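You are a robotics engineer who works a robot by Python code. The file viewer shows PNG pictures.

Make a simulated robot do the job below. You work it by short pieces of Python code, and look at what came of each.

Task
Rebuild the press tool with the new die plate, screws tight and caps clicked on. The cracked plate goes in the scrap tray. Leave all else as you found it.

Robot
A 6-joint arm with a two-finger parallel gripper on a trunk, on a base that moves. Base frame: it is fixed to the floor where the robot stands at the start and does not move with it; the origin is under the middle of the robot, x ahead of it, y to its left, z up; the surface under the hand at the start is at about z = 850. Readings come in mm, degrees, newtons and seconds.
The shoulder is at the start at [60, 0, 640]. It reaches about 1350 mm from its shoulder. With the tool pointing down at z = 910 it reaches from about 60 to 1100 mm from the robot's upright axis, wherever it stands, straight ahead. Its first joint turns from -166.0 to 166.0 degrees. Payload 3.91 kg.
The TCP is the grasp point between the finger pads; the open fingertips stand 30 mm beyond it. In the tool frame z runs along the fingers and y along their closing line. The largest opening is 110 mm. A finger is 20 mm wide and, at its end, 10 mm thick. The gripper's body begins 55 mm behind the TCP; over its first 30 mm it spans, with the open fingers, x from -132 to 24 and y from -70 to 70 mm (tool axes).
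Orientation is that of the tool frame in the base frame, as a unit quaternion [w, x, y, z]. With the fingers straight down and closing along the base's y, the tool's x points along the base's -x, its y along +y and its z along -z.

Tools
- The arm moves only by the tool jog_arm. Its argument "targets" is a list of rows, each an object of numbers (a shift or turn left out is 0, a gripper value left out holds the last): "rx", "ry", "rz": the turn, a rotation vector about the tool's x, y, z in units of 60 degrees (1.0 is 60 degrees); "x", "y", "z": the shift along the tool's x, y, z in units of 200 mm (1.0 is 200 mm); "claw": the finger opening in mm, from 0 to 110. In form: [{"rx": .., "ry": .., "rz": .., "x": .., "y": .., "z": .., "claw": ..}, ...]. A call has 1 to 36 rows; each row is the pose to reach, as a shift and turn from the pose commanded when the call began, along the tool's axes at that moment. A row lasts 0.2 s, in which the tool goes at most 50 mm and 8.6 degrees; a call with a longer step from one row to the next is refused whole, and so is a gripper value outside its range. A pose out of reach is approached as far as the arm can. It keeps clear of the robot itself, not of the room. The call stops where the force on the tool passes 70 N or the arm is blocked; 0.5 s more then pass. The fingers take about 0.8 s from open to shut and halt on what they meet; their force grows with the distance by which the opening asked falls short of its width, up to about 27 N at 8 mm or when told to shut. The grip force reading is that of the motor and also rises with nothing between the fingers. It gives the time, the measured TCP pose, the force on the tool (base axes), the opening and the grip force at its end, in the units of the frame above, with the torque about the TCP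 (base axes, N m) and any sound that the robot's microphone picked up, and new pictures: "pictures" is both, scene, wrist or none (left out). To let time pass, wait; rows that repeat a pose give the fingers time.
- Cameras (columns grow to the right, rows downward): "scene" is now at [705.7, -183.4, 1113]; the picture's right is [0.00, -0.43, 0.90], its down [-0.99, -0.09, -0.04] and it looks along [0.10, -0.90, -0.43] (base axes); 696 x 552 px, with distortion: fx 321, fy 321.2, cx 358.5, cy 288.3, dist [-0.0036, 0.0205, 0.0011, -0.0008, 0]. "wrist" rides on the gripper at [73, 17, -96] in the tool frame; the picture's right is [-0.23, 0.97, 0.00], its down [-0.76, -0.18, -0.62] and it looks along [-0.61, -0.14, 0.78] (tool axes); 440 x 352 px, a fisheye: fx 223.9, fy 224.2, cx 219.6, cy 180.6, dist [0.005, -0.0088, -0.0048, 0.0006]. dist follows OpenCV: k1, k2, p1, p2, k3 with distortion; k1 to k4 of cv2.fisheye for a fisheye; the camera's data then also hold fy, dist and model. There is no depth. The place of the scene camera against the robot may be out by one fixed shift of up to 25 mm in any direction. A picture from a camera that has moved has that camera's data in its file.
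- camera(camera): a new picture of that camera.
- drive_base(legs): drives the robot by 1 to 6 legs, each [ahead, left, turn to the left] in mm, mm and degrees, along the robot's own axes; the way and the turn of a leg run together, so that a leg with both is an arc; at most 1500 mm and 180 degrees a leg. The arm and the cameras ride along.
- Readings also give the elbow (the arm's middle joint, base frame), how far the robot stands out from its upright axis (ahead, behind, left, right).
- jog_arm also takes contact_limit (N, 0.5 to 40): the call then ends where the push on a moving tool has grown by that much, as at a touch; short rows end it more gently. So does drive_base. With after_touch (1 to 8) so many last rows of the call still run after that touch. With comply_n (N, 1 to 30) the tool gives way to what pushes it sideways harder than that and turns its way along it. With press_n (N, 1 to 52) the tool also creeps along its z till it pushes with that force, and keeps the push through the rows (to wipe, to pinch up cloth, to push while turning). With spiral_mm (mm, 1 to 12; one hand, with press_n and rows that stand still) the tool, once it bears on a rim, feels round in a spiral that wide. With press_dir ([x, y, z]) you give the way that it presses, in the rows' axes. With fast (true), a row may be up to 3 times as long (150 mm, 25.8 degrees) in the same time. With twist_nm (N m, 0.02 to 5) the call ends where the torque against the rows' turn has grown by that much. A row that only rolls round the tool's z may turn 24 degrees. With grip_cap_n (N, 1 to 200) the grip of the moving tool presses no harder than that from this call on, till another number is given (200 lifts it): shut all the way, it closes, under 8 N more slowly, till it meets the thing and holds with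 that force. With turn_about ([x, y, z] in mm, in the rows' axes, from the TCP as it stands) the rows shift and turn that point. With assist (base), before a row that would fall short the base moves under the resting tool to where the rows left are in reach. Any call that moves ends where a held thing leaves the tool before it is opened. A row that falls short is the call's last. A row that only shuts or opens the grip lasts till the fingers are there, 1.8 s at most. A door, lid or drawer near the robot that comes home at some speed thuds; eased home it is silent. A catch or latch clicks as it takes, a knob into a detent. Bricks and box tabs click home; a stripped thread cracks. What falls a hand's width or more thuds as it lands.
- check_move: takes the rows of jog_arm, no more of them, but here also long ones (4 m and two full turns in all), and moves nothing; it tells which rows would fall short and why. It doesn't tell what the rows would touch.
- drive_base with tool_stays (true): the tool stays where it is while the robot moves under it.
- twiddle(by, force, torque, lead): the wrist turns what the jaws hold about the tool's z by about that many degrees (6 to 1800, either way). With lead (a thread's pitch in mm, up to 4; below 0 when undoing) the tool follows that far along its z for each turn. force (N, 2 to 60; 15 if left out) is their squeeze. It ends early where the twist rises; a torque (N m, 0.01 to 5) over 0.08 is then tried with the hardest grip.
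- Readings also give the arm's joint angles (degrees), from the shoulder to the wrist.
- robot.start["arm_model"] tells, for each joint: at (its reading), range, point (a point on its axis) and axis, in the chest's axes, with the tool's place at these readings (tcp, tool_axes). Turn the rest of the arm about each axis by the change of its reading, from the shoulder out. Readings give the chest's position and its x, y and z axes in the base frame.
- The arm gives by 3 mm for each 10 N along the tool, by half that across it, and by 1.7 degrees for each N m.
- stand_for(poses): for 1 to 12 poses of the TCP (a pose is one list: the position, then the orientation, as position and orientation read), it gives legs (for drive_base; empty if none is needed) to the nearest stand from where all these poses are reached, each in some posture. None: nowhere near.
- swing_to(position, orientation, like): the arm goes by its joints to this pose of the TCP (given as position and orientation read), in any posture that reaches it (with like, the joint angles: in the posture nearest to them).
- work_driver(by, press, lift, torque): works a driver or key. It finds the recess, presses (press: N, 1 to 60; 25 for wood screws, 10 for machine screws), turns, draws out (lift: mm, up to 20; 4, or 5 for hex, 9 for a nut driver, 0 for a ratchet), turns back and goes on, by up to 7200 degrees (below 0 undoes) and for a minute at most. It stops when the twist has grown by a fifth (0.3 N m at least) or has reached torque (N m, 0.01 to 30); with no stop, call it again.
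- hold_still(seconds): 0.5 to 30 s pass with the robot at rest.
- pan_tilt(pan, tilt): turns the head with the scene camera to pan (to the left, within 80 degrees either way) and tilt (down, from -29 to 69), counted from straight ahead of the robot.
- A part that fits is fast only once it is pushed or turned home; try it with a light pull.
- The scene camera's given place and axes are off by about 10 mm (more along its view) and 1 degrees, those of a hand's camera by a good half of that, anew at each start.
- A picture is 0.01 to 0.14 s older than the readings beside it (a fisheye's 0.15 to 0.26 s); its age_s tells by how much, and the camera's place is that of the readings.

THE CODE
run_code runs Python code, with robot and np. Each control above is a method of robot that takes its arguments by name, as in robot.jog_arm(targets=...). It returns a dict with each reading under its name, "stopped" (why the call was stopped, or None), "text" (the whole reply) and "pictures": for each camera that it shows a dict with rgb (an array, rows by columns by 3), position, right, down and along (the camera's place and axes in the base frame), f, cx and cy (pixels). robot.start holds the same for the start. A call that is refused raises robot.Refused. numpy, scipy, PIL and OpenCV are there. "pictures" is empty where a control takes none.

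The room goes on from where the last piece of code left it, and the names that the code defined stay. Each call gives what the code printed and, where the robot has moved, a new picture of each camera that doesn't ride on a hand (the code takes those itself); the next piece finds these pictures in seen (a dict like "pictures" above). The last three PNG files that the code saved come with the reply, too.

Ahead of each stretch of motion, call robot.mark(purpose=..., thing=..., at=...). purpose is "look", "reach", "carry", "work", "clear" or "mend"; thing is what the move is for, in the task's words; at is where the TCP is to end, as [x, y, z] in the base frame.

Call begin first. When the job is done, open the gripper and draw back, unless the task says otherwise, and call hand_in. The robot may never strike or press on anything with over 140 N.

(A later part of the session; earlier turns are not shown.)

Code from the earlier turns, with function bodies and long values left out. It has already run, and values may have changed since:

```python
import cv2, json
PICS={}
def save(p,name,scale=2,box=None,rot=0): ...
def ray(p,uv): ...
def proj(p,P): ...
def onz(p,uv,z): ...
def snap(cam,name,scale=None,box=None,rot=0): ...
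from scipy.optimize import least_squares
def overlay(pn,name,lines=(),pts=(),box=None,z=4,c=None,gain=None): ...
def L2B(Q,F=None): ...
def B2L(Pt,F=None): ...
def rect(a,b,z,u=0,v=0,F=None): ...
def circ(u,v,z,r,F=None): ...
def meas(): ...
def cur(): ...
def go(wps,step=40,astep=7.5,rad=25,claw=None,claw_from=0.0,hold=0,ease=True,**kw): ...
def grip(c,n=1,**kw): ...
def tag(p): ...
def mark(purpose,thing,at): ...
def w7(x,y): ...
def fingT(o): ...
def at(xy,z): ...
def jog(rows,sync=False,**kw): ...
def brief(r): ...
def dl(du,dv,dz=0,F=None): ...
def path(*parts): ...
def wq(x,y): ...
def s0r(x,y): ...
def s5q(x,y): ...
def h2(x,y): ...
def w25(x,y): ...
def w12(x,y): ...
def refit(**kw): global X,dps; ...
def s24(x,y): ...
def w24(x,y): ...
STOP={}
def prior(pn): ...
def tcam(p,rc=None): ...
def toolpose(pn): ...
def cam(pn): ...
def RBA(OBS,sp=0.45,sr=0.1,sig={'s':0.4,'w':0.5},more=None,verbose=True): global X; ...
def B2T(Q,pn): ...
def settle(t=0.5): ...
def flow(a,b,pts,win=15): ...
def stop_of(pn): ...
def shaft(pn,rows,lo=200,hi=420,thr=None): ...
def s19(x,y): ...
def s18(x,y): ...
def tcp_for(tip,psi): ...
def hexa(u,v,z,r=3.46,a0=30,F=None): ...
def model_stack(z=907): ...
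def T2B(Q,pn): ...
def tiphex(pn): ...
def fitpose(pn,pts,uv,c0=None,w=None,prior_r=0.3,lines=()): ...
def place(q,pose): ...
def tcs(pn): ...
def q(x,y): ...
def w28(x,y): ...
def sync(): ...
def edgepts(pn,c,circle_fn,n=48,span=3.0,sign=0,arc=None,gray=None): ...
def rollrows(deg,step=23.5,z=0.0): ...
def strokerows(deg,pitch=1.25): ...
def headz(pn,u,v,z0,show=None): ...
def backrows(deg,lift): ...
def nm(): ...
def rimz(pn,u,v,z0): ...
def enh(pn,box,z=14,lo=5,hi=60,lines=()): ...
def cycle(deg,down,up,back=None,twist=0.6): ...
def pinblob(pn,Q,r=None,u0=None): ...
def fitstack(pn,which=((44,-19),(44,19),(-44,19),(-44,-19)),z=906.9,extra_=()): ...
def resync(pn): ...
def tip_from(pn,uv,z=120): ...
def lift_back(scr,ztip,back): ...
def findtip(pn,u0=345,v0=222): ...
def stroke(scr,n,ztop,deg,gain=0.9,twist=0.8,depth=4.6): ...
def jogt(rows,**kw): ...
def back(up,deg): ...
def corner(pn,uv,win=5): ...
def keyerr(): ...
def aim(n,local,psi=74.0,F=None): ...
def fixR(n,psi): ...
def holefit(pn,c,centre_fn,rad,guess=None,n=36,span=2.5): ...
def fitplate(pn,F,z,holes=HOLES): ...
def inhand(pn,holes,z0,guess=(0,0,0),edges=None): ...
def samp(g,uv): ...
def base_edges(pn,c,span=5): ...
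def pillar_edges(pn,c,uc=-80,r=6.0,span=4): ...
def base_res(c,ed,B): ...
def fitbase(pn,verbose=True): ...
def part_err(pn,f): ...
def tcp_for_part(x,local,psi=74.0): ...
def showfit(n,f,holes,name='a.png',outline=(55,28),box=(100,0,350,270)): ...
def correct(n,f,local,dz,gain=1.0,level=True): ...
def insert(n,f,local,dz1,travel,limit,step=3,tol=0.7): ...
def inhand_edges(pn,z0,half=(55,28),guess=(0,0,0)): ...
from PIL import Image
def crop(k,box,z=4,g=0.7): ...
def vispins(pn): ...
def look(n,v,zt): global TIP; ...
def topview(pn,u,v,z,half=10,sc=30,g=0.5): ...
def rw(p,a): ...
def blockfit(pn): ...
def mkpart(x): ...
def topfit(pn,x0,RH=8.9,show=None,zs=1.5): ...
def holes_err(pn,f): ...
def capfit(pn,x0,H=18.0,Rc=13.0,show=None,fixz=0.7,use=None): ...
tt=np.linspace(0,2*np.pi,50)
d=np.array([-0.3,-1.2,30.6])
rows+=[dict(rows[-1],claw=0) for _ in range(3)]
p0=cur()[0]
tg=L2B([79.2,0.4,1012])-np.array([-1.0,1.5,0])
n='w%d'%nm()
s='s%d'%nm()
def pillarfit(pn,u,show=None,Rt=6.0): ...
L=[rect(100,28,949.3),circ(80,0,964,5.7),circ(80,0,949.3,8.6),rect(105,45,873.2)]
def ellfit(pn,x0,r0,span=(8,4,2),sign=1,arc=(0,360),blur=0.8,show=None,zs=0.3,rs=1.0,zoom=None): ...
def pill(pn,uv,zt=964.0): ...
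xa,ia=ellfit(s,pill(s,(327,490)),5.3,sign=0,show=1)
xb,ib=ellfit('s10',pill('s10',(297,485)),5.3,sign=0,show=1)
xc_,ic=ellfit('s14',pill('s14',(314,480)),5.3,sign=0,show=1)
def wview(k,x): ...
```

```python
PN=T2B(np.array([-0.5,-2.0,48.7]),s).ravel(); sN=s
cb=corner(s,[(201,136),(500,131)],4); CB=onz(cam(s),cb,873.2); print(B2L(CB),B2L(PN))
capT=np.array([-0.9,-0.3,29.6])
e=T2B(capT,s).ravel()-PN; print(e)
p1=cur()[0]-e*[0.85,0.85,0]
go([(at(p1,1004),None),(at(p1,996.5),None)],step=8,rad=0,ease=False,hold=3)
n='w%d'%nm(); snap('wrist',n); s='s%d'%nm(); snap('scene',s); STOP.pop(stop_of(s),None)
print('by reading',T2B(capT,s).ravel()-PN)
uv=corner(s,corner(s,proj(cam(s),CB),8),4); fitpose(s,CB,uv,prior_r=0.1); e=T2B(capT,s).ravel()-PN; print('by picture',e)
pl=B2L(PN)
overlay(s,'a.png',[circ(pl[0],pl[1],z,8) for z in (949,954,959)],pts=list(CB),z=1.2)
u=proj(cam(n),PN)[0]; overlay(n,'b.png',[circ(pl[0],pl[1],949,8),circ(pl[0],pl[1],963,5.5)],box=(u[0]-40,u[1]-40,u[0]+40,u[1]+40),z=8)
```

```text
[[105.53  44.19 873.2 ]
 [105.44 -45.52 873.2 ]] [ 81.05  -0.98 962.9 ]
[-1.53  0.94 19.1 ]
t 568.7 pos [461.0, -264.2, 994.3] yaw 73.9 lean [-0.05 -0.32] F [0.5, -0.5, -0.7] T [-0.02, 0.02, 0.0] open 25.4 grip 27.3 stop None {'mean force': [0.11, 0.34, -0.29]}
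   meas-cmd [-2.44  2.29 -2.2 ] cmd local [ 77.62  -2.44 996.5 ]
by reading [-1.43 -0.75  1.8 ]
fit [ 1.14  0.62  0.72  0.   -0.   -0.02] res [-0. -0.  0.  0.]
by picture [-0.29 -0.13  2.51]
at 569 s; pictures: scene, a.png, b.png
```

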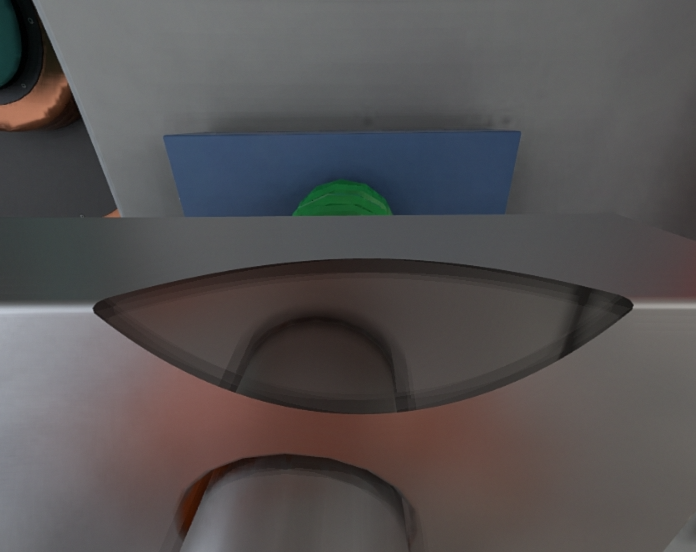

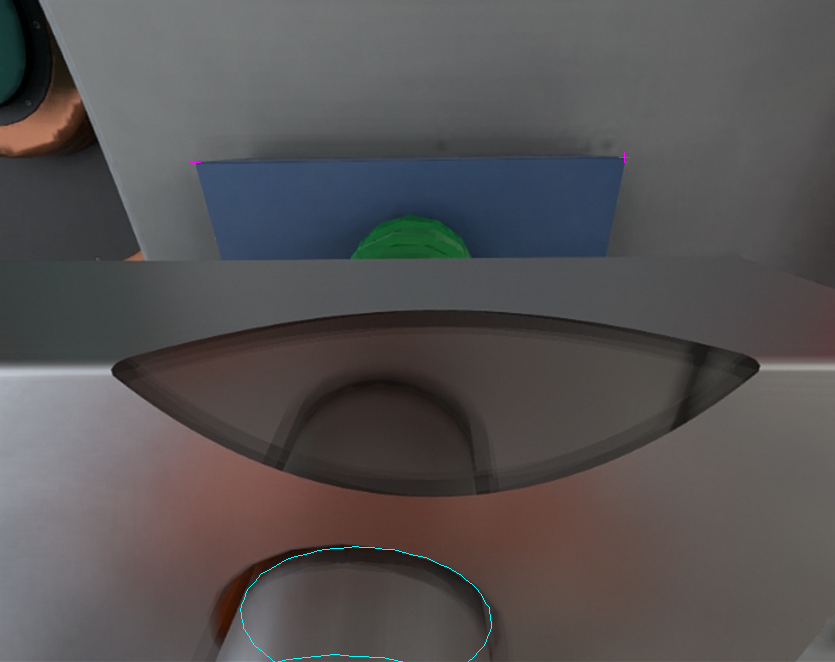

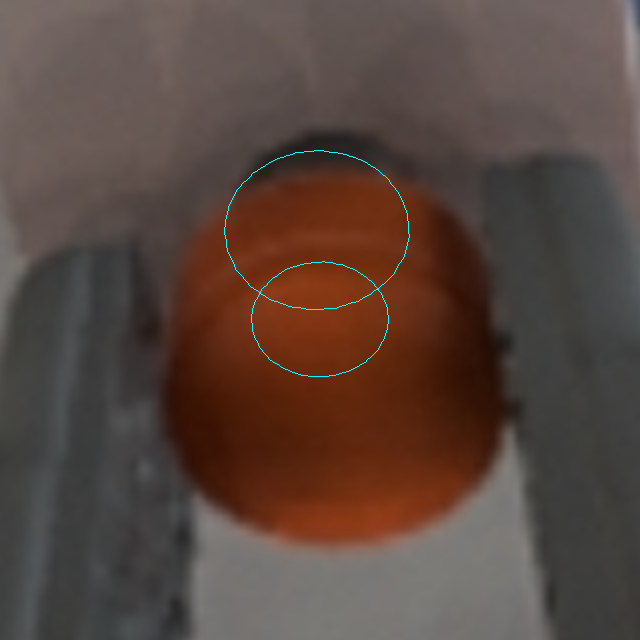

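```python
mark('work','first cap',at(cur()[0],981))
p1=cur()[0]+dl(0.1,0.3,-1.5)
r=go([(p1,None),(at(p1,975),None)],step=2.5,rad=0,ease=False,contact_limit=24)
print(r['text'][:600])
n='w%d'%nm(); snap('wrist',n); s='s%d'%nm(); snap('scene',s)
Image.fromarray(np.hstack([crop(k,(180,110,280,210),6,0.8) for k in ('w9',n)])).save('a.png')
```

```text
t 570.9 pos [460.8, -264.1, 979.7] yaw 73.9 lean [ 0.02 -0.41] F [-1.2, -2.5, 18.6] T [-0.02, 0.03, -0.01] open 25.5 grip 26.9 stop None {'heard': 'snap'}
   meas-cmd [-2.37  2.21  4.7 ] cmd local [ 77.72  -2.14 975.  ]
time_s: 570.9
position: [460.8, -264.1, 979.7]
orientation: [-0.002, -0.601, 0.799, -0.003]
ft_force: [-1.2, -2.5, 18.6]
wrist_torque: [-0.02, 0.03, -0.01]
opening: 25.5
grasp_force: 26.9
joint angles: [33.3, -11.1, 0.0, 110.5, -0.2, 80.3, -107.2]
elbow: [3.5, 40.0, 1232.0]
joints allow a turn about the tool's z of: [280.0, -60.0]
robot x, y, heading: [1.0, 1.9, 0.1]
stands out: [524.0, 305.0, 305.0, 357.0]
chest position: [59.6, 0.5, 639.1]
chest axes: [[1.0, 0.0, -0.001], [0.0, 1.0, 0.0004], [0.001, -0.0004, 1.0]]
head pan, tilt: [0.1, 28.0]
heard: snap
at 571 s; pictures: scene, a.png
```

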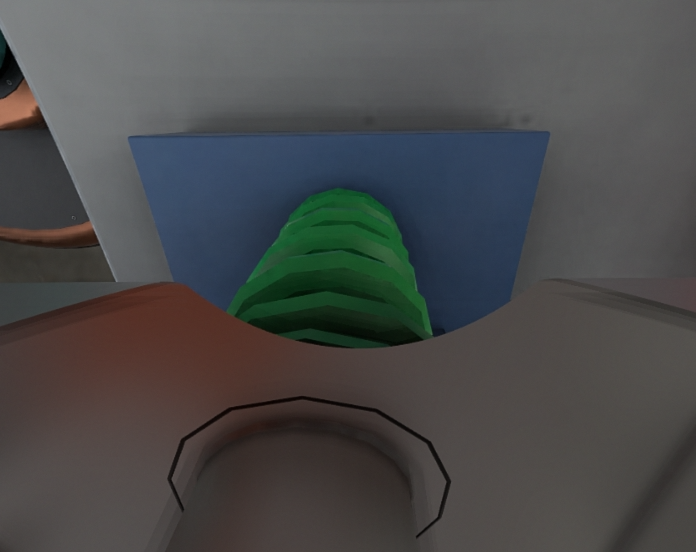

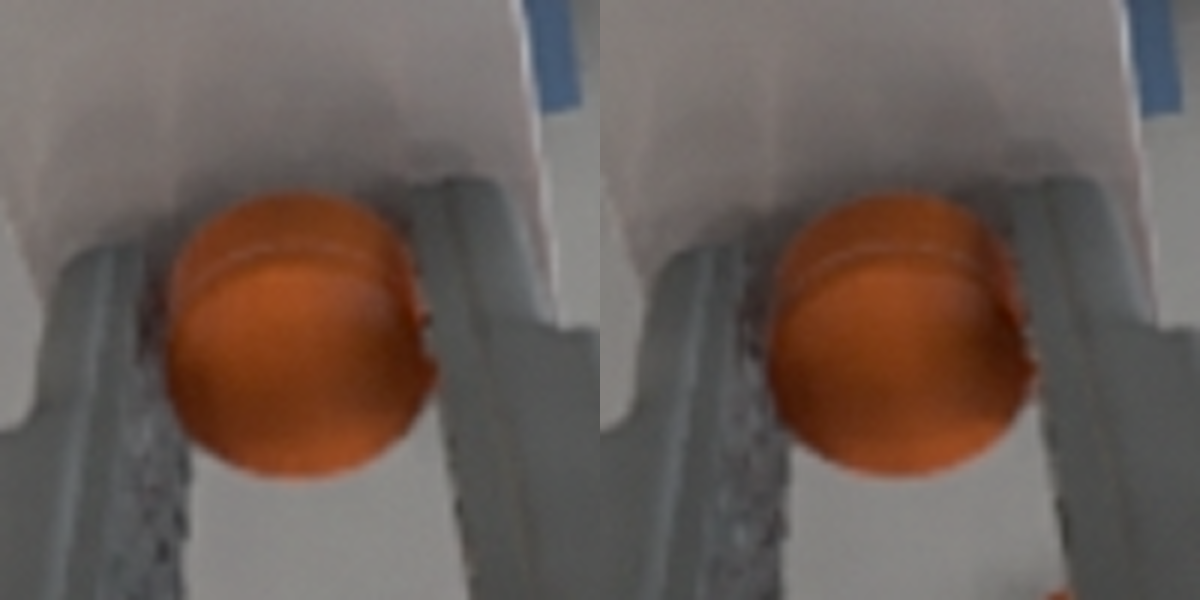

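```python
rows=[dict(z=-z/200) for z in (3,5.5,7.2,7.2,7.2)]
r=jog(rows)
```

```text
t 572.0 pos [460.9, -264.2, 979.7] yaw 73.9 lean [ 0.02 -0.41] F [-2.7, -0.9, -0.1] T [-0.06, 0.03, 0.0] open 25.0 grip 25.9 stop None {'mean force': [-2.42, -2.04, 1.24]}
   meas-cmd [-2.27  2.11 -2.5 ] cmd local [ 77.72  -2.14 982.2 ]
at 572 s; pictures: scene
```

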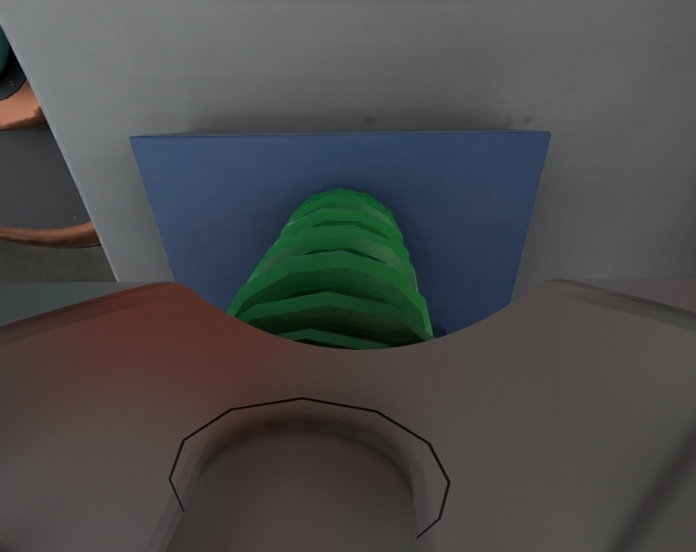

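```python
r=jog([dict(z=-z/200) for z in (2.0,2.0,2.0,2.0)])
```

```text
t 572.9 pos [460.9, -264.2, 979.7] yaw 73.9 lean [ 0.02 -0.41] F [-2.1, -2.6, -3.8] T [-0.09, 0.01, 0.01] open 25.0 grip 27.2 stop None {'mean force': [-2.11, -1.79, -3.72]}
   meas-cmd [-2.27  2.11 -4.5 ] cmd local [ 77.72  -2.14 984.2 ]
at 573 s; pictures: scene
```

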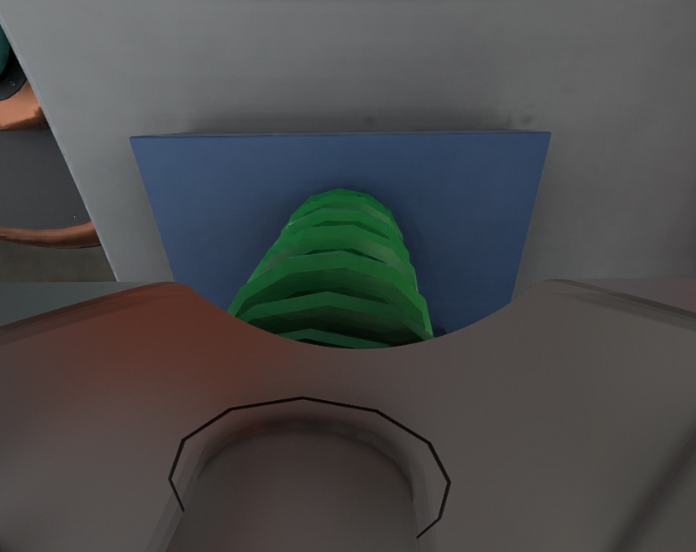

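```python
p0=cur()[0]
mark('clear','first cap',at(p0,1005))
grip(46,1)
n='w%d'%nm(); snap('wrist',n); nCapA=n
tg=np.array([493.8,-98.4,881.3])-np.array([-1.2,2.2,0])
mark('reach','second cap',tg)
go([(at(p0,1012),None),(at(p0+(tg-p0)*0.55,1003),None),(at(tg,950),None),(at(tg,912),None)],step=36,rad=22,hold=3)
n='w%d'%nm(); snap('wrist',n,1.5); s='s%d'%nm(); snap('scene',s)
xc=capfit(n,[0,0,meas()[0][2]-850.4],H=13.2,fixz=0.1,show='a.png')
```

```text
t 574.4 pos [461.1, -264.3, 979.7] yaw 73.9 lean [-0.14 -0.39] F [-0.4, 0.4, 1.2] T [0.02, -0.03, 0.02] open 45.9 grip 0.0 stop None {'mean force': [-0.65, -0.66, 0.17]}
   meas-cmd [-2.07  2.01 -4.5 ] cmd local [ 77.72  -2.14 984.2 ]
t 576.6 pos [494.9, -97.0, 910.7] yaw 73.9 lean [-0.14 -0.39] F [1.0, 0.0, -0.6] T [-0.03, 0.0, 0.0] open 45.9 grip 0.0 stop None {'mean force': [0.58, 0.24, -0.19]}
   meas-cmd [-0.1  3.6 -1.3] cmd local [245.79  12.94 912.  ]
w162 cap in tool [ 1.09 -0.91 60.3 ] med res 0.23 74
at 577 s; pictures: scene, w162.png, a.png
```

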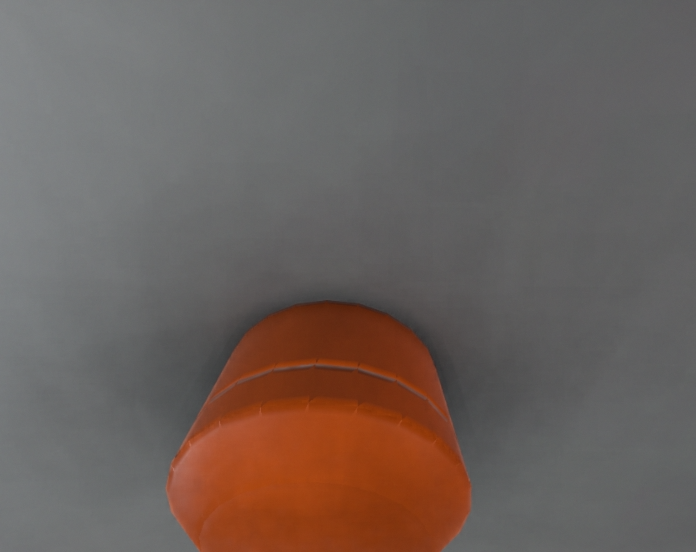

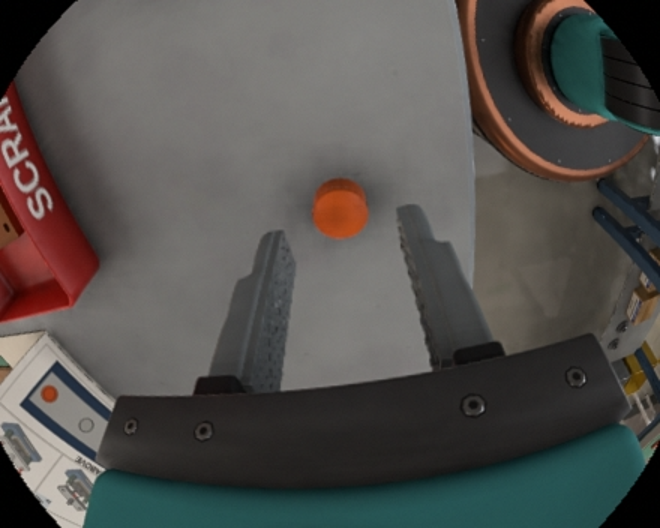

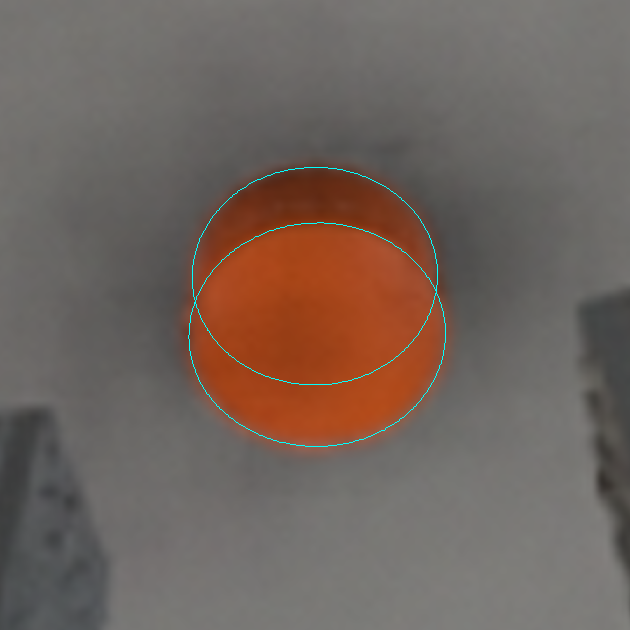

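```python
d=np.array([0.6,-0.4,30.2])
rows=[dict(x=d[0]*g/200,y=d[1]*g/200,z=d[2]*h/200,claw=c) for g,h,c in ((0.7,0.22,46),(1,0.58,46),(1,0.87,42),(1,1,38))]
rows+=[dict(rows[-1],claw=0) for _ in range(3)]
r=jog(rows)
n='w%d'%nm(); snap('wrist',n); xc=capfit(n,[0,0,meas()[0][2]-850.4],H=13.2,fixz=0.1,use=0.5)
if 24<r['opening']<27 and np.hypot(*xc[:2])<3:
    p0=cur()[0]; tg=L2B([-80.0,-0.3,1012])-np.array([-1.8,2.5,0])
    mark('carry','second cap',at(tg,981))
    go([(at(p0,960),None),(at(p0+(tg-p0)*0.28,1034),None),(at(p0+(tg-p0)*0.93,1034),None),(tg,None)],step=38,rad=30,hold=3)
    n='w%d'%nm(); snap('wrist',n); s='s%d'%nm(); snap('scene',s); STOP.pop(stop_of(s),None)
    save(PICS[n],'a.png',2)
```

```text
t 578.7 pos [495.2, -99.7, 880.2] yaw 74.0 lean [-0.11 -0.23] F [-0.2, 0.2, -0.1] T [0.01, -0.01, 0.01] open 25.2 grip 27.0 stop None {'mean force': [-0.08, 0.19, 0.03]}
   meas-cmd [-0.02  1.59 -1.6 ] cmd local [245.19  12.54 881.8 ]
w164 cap in tool [ 0.06 -0.36 29.81] med res 0.28 57
t 582.5 pos [418.6, -418.5, 1010.7] yaw 74.0 lean [-0.09 -0.07] F [-0.6, 0.0, 0.5] T [0.02, 0.01, -0.01] open 25.2 grip 26.9 stop None {'mean force': [-0.31, -0.45, -0.41]}
   meas-cmd [-1.13  1.42 -1.3 ] cmd local [ -81.91   -2.72 1012.  ]
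at 583 s; pictures: scene, a.png
```

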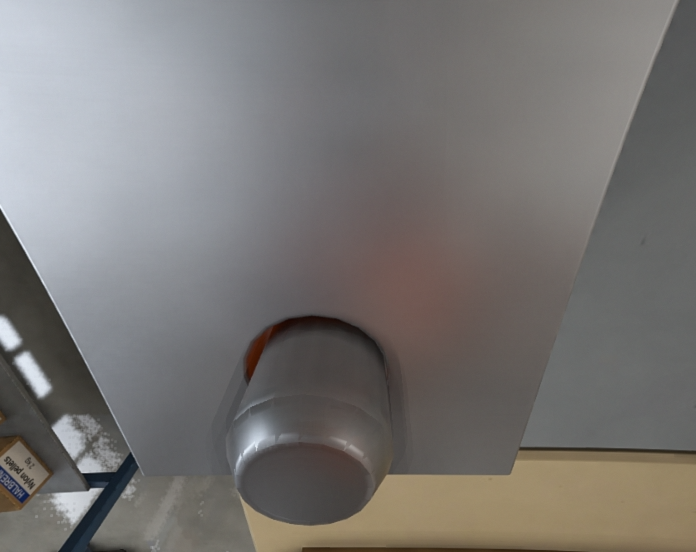

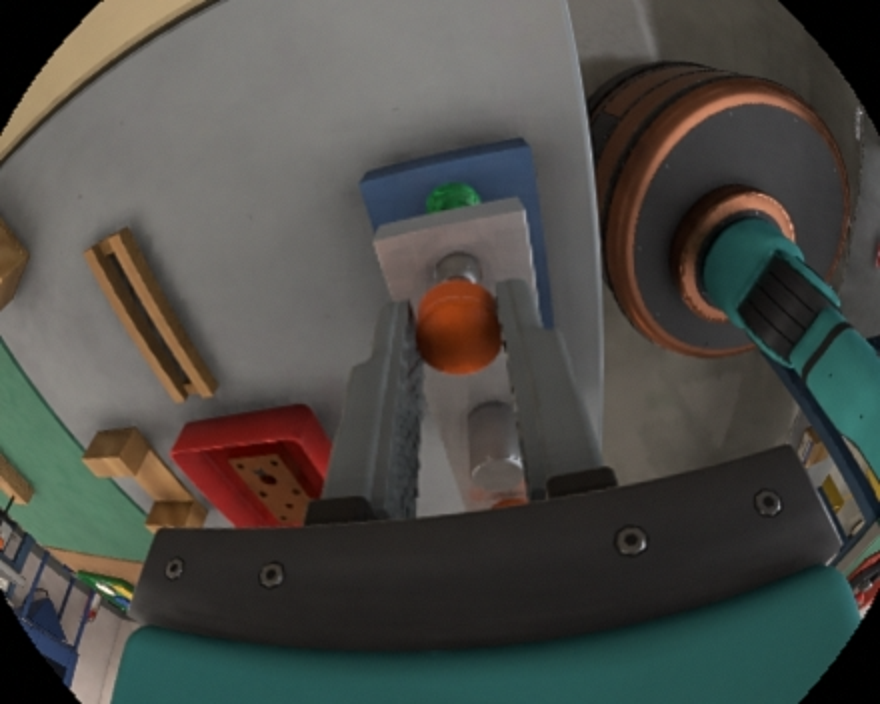

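```python
xa,ia=ellfit(sN,pill(sN,(327,490),962.9),5.85,sign=0,show=1,zs=5,rs=0.01)
xb,ib=ellfit(s,pill(s,(306,484),962.9),5.85,sign=0,show=1,zs=5,rs=0.01)
xc=capfit(n,[0,0,29.7],H=13.2,fixz=0.1,use=0.5); xcA=capfit('w155',[0,0,29.7],H=13.2,fixz=0.1,use=0.5)
Image.fromarray(np.vstack([np.hstack([ia,ib]),np.hstack([wview('w155',xa),wview(n,xb)])])).save('a.png')
```

```text
s156 circle in tool [-0.44 -1.76 48.69  5.85] res 0.50
s166 circle in tool [-0.86  0.08 48.86  5.85] res 0.24
w165 cap in tool [ 0.21 -0.27 29.71] med res 0.40 57
w155 cap in tool [-0.85 -0.21 29.71] med res 0.40 57
at 583 s; pictures: a.png
```

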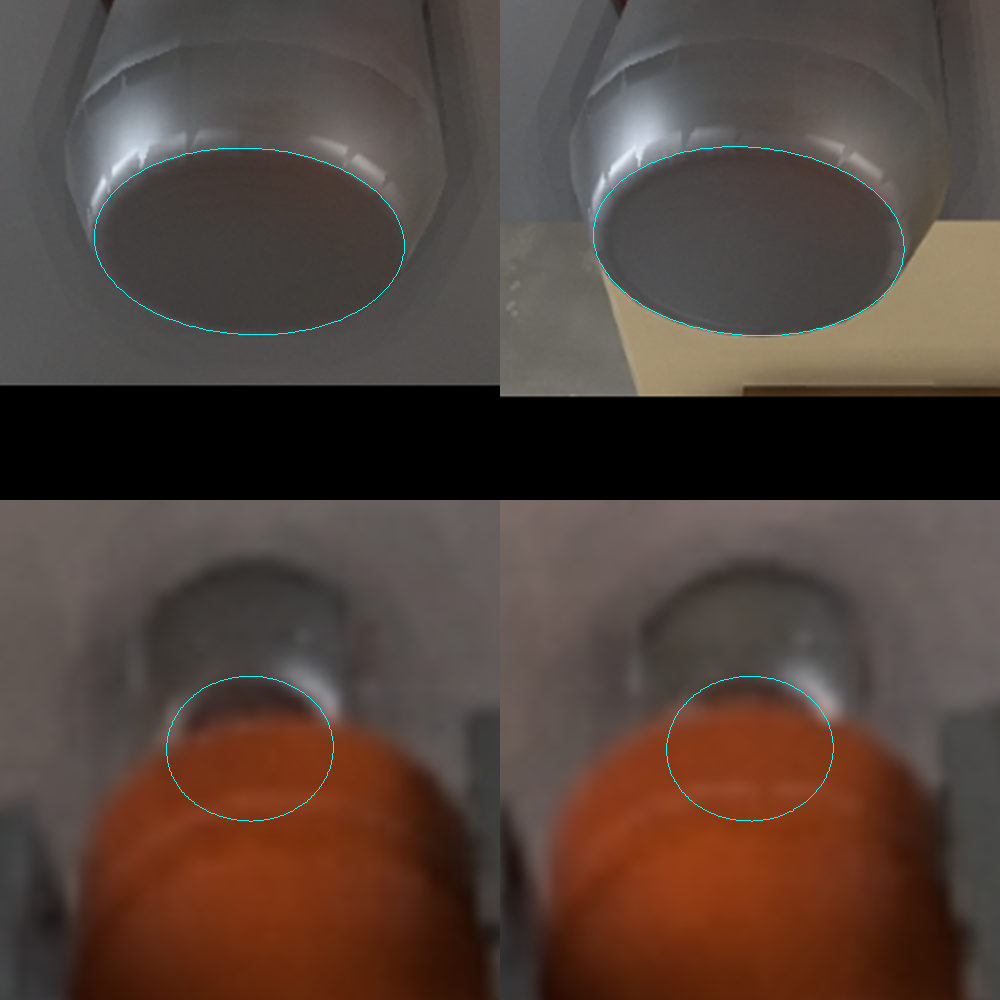

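```python
PF=T2B(xb[:3],s).ravel(); sF=s; nF=n; capT=np.array([0.2,-0.27,29.7])
e=T2B(capT,s).ravel()-PF; print(e)
hx,hi=ellfit(s,[xb[0],xb[1],xb[2]+14],8.7,sign=0,arc=(110,250),span=(12,6,3),zs=0.3,rs=0.05,show=1)
HF=T2B(hx[:3],s).ravel()
p1=cur()[0]-e*[1,1,0]
go([(at(p1,1004),None),(at(p1,996.0),None)],step=8,rad=0,ease=False,hold=3)
n='w%d'%nm(); snap('wrist',n); s='s%d'%nm(); snap('scene',s); STOP.pop(stop_of(s),None)
print('by reading',T2B(capT,s).ravel()-PF)
h0=B2T(HF,s).ravel(); hx2,hi2=ellfit(s,h0,8.7,sign=0,arc=(115,245),span=(14,6,3),zs=0.5,rs=0.05,show=1,zoom=150)
print('pillar in tool now',hx2[:2]+(xb[:2]-hx[:2]),'cap',capT)
Image.fromarray(np.hstack([hi,hi2[:500,:500]])).save('a.png')
pl=B2L(PF); u=proj(cam(n),PF)[0]; ub=proj(cam(nF),PF)[0]
L=[circ(pl[0],pl[1],949,8),circ(pl[0],pl[1],963,5.5),rect(100,28,948.3),rect(105,45,873.2)]
Image.fromarray(np.hstack([np.array(overlay(k,None,L,box=(175,65,285,190),z=6)) for k in (nF,n)])).save('b.png')
```

```text
[ 0.08 -1.08 19.16]
s166 circle in tool [-1.59  0.7  61.52  8.7 ] res 0.27
t 583.8 pos [416.4, -416.4, 995.6] yaw 74.0 lean [-0.09 -0.07] F [0.0, -0.2, -0.4] T [-0.01, 0.02, -0.01] open 25.2 grip 26.9 stop None {'mean force': [-0.03, -0.2, 0.13]}
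   meas-cmd [-3.25  2.44 -0.4 ] cmd local [-80.89  -2.34 996.  ]
by reading [-2.12  1.02  4.06]
s168 circle in tool [ 0.95 -0.   46.59  8.7 ] res 0.25
pillar in tool now [ 1.68 -0.62] cap [ 0.2  -0.27 29.7 ]
at 584 s; pictures: scene, a.png, b.png
```

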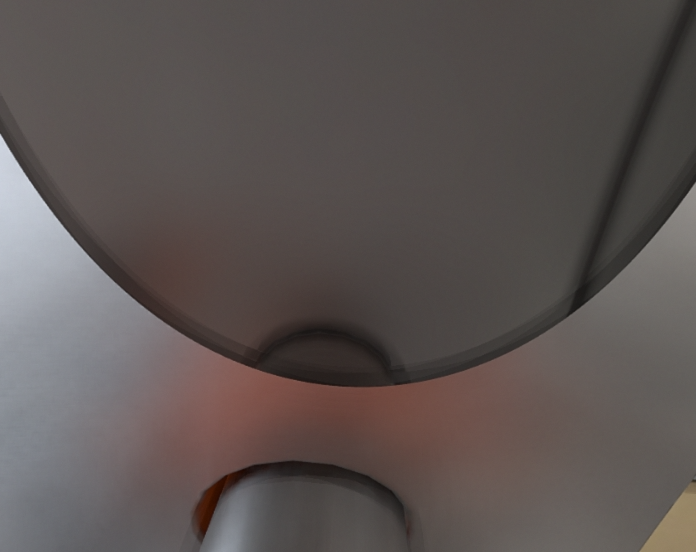

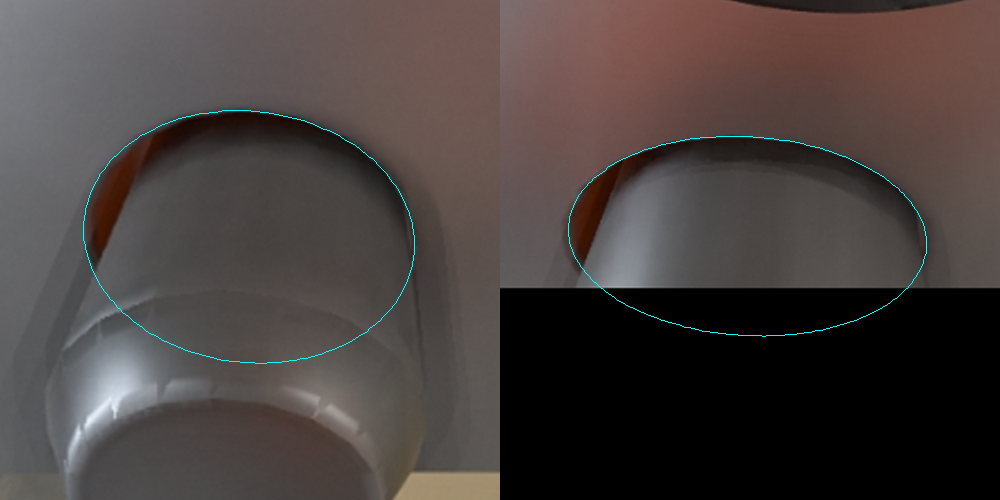

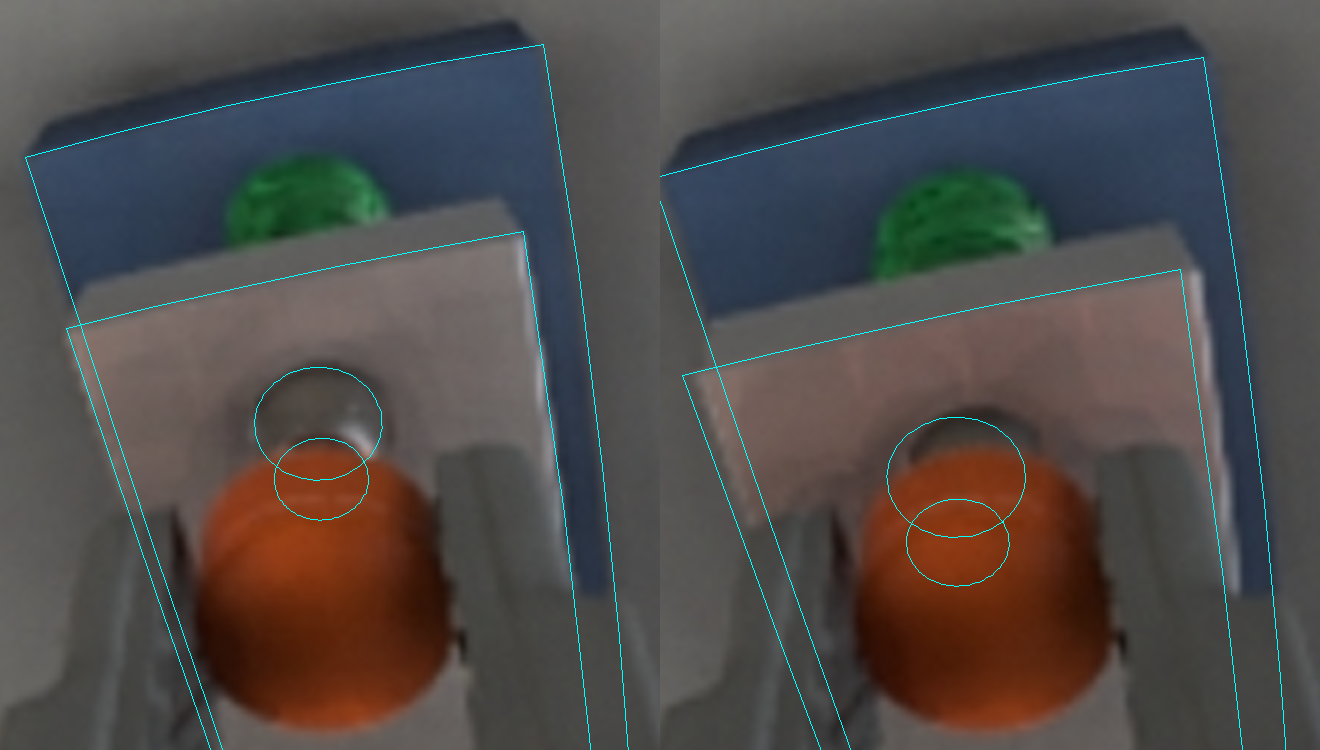

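```python
mark('work','second cap',at(cur()[0],981))
p1=cur()[0]+dl(-0.6,-0.35,-1.5)
r=go([(p1,None),(at(p1,974),None)],step=2.5,rad=0,ease=False,contact_limit=24)
print(r.get('heard'))
n='w%d'%nm(); snap('wrist',n); s='s%d'%nm(); snap('scene',s)
Image.fromarray(np.hstack([crop(k,(180,80,280,210),6,0.8) for k in ('w13',n)])).save('a.png')
```

```text
t 586.0 pos [418.5, -416.4, 980.6] yaw 74.0 lean [ 0.05 -0.25] F [2.1, -2.9, 20.0] T [-0.03, -0.02, -0.01] open 25.4 grip 27.1 stop None {'heard': 'snap'}
   meas-cmd [-1.32  3.11  6.6 ] cmd local [-81.49  -2.69 974.  ]
snap
at 586 s; pictures: scene, a.png
```

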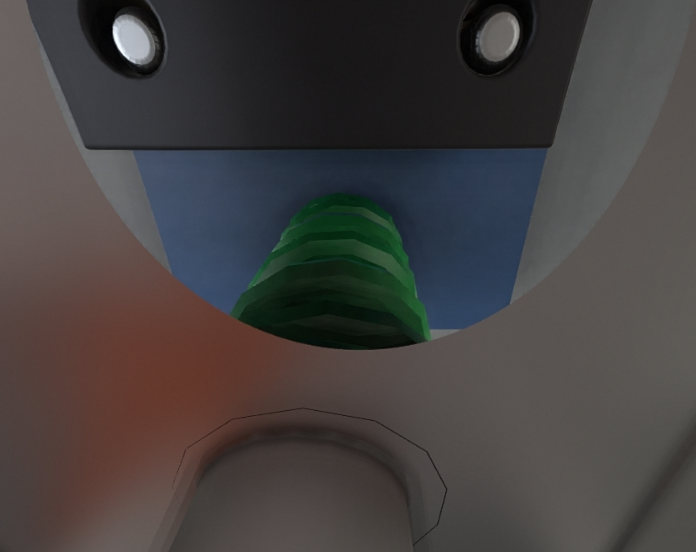

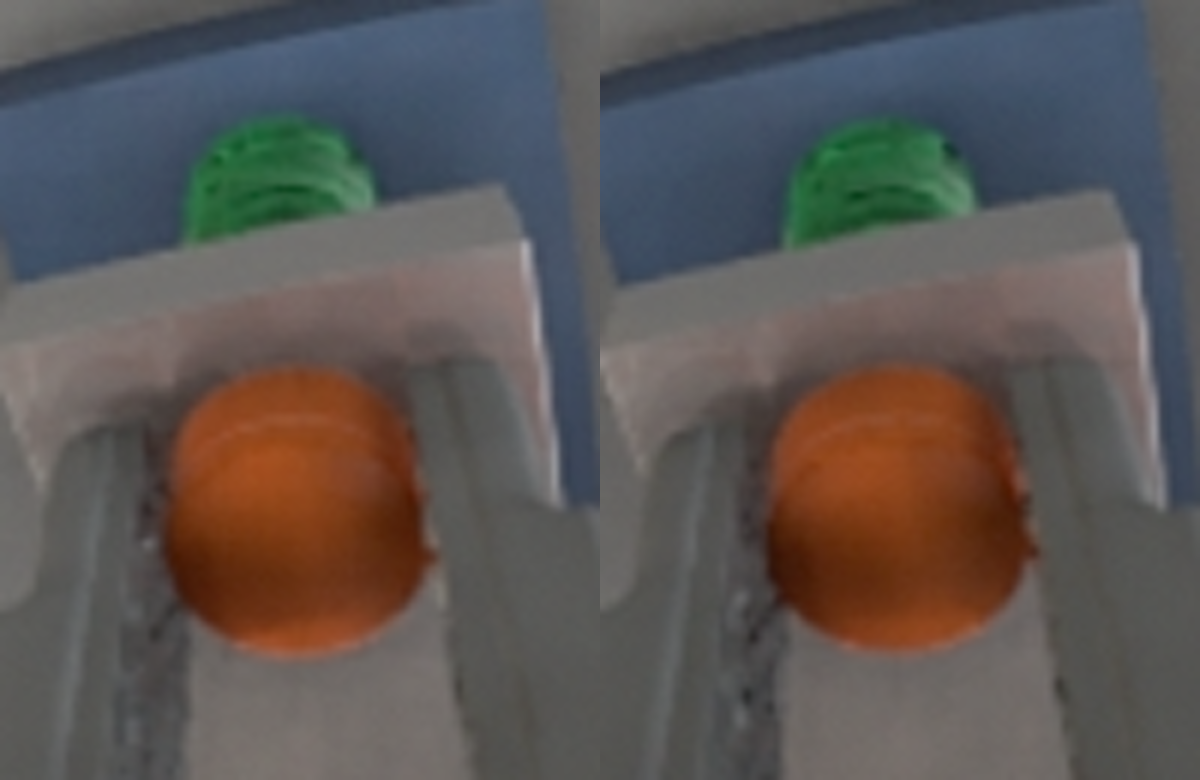

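```python
r=jog([dict(z=-z/200) for z in (3.5,7,9.8,9.8,9.8,9.8)]); print(r.get('heard'))
```

```text
t 587.3 pos [418.6, -416.5, 980.6] yaw 74.0 lean [ 0.05 -0.25] F [2.6, -3.1, -2.8] T [-0.09, -0.1, -0.01] open 25.1 grip 27.3 stop None {'mean force': [2.31, -2.38, -2.87]}
   meas-cmd [-1.22  3.01 -3.2 ] cmd local [-81.49  -2.69 983.8 ]
None
at 587 s; pictures: scene
```

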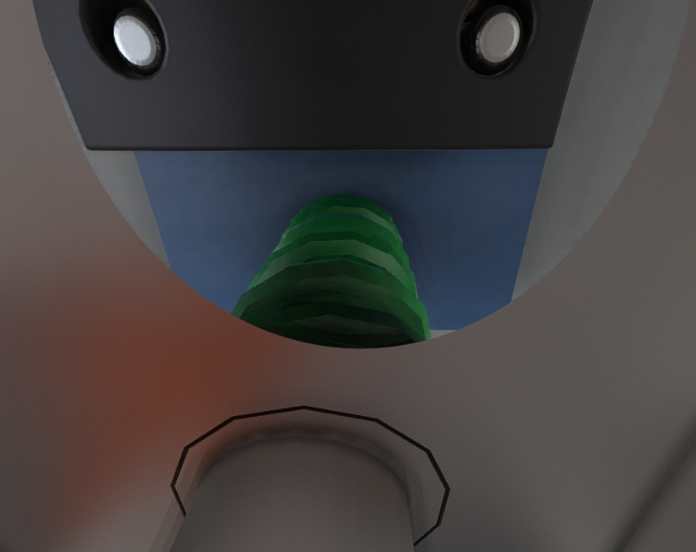

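```python
p0=cur()[0]; tg=L2B([30,-130,1130])
mark('clear','press tool',tg)
grip(50,1)
go([(at(p0,1050),None),(tg,None)],step=38,rad=35,claw=90,claw_from=0.35,hold=3)
n='w%d'%nm(); snap('wrist',n,2.5); s='s%d'%nm(); snap('scene',s,1.7)
```

```text
t 588.8 pos [419.0, -416.1, 980.6] yaw 74.0 lean [-0.18 -0.14] F [-0.2, 0.5, 0.4] T [-0.01, -0.03, -0.01] open 50.3 grip 0.1 stop None {'mean force': [-0.58, -0.68, 1.39]}
   meas-cmd [-0.82  3.41 -3.2 ] cmd local [-81.49  -2.69 983.8 ]
t 591.0 pos [571.6, -342.6, 1128.3] yaw 74.0 lean [-0.18 -0.14] F [-0.9, 0.0, 0.3] T [-0.03, -0.02, 0.02] open 90.0 grip 0.1 stop None {'mean force': [0.24, 0.06, -0.03]}
   meas-cmd [-1.32  4.83 -1.7 ] cmd local [  30. -130. 1130.]
at 591 s; pictures: scene, w171.png, s172.png
```

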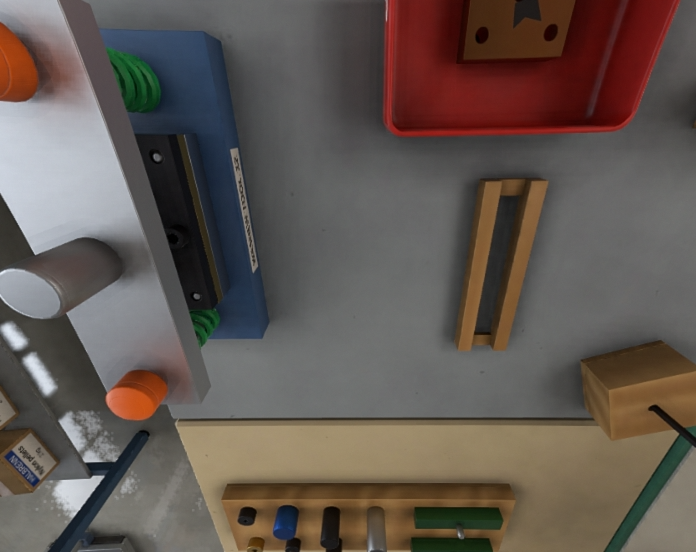

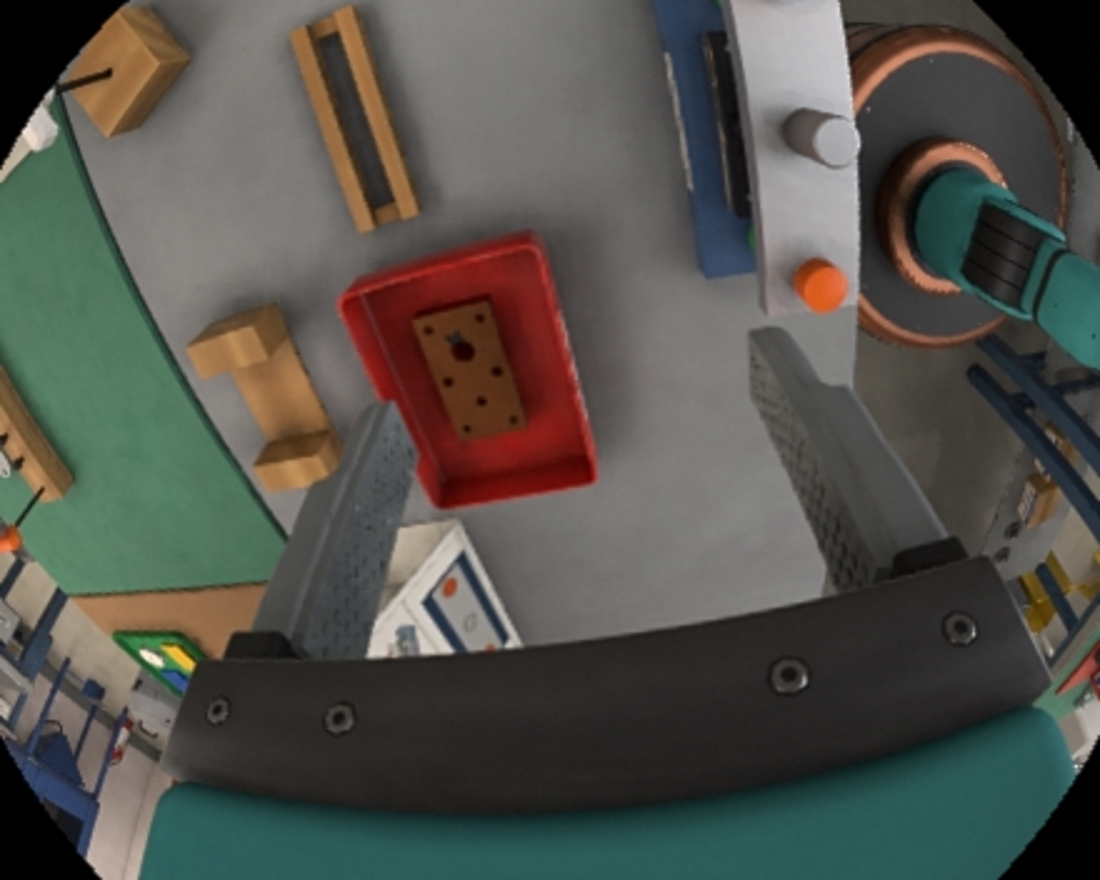

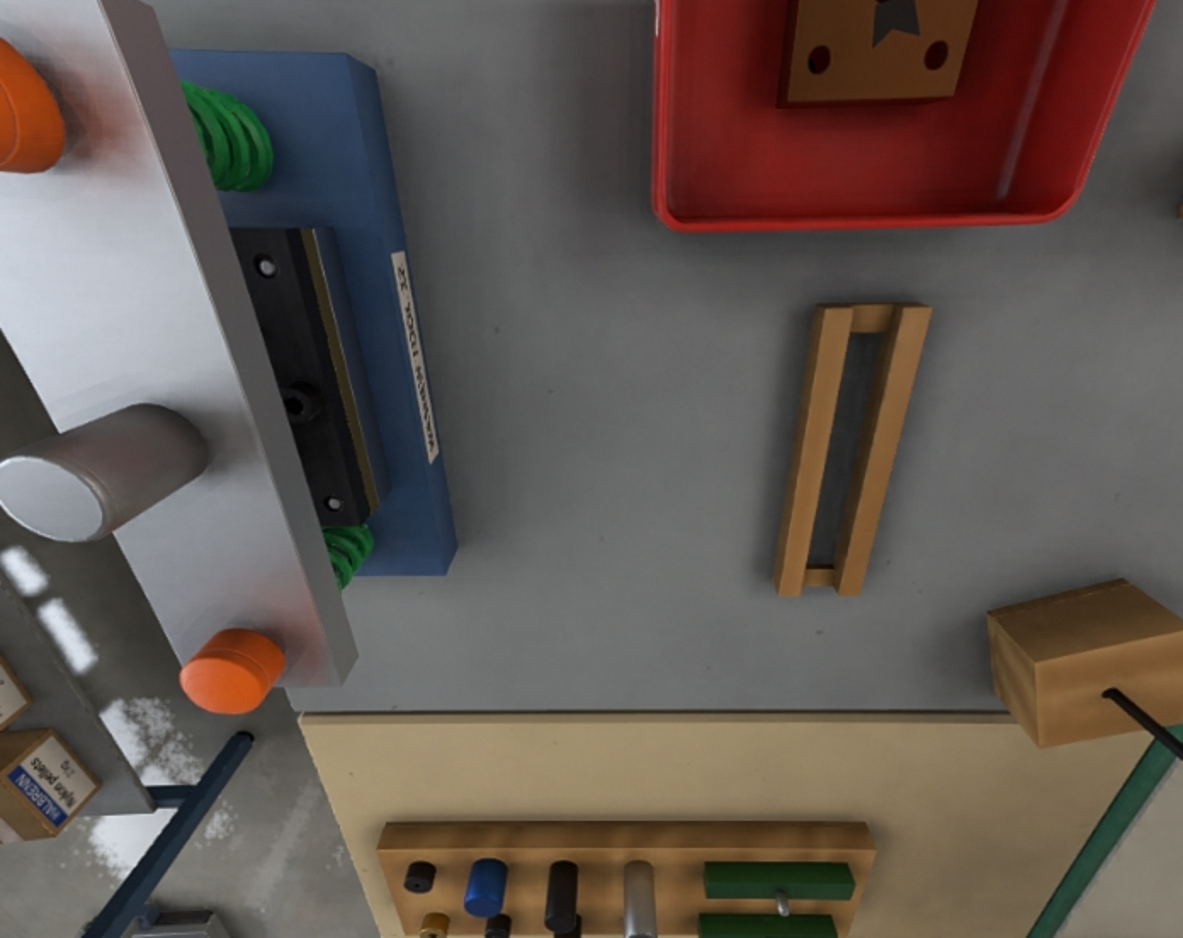

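```python
ks=['s0','s1','s2','s3','s4','s5']
Image.fromarray(cv2.resize(np.vstack([np.hstack([PICS[k]['rgb'] for k in ks[i:i+3]]) for i in (0,3)]),None,fx=0.7,fy=0.7,interpolation=cv2.INTER_AREA)).save('a.png')
print([ (k,PICS[k].get('head')) for k in ks+['s6']])
import glob; print(sorted(glob.glob('*.png'))[:80])
```

```text
[('s0', [-64.5, -5.8]), ('s1', [-32.9, 31.5]), ('s2', [20.1, -14.9]), ('s3', [40, -28.7]), ('s4', [-80.0, -28.7]), ('s5', [-45.0, 14.9]), ('s6', [-0.1, 28.0])]
['a.png', 'b.png', 'c.png', 's0.png', 's1.png', 's104.png', 's107.png', 's112.png', 's172.png', 's2.png', 's3.png', 's4.png', 's5.png', 's6.png', 's7.png', 'w0.png', 'w1.png', 'w103.png', 'w108.png', 'w11.png', 'w110.png', 'w123.png', 'w125.png', 'w139.png', 'w141.png', 'w148.png', 'w152.png', 'w162.png', 'w171.png', 'w4.png', 'w82.png']
at 591 s; pictures: a.png
```

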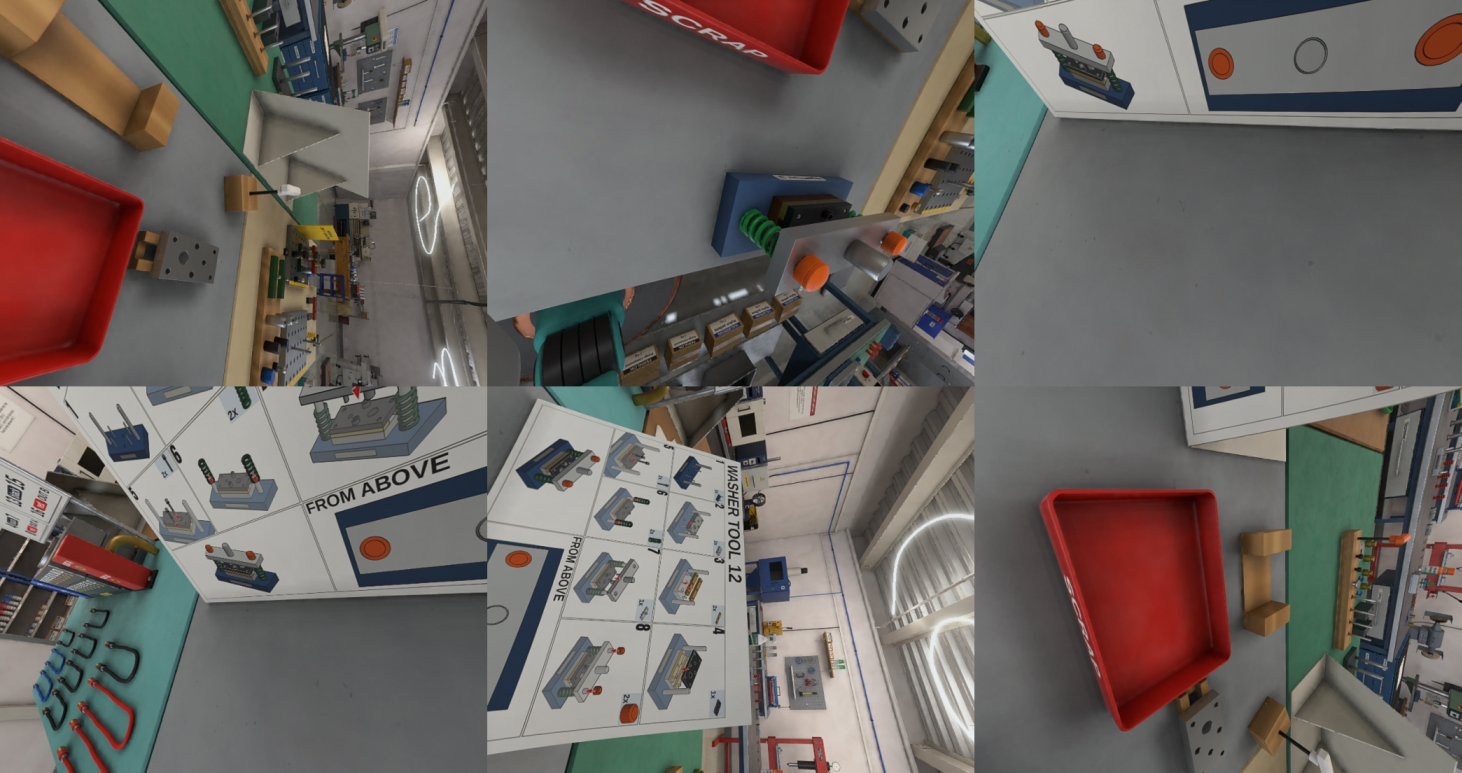

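Request:
hand_in()

```text
Handed in.
```

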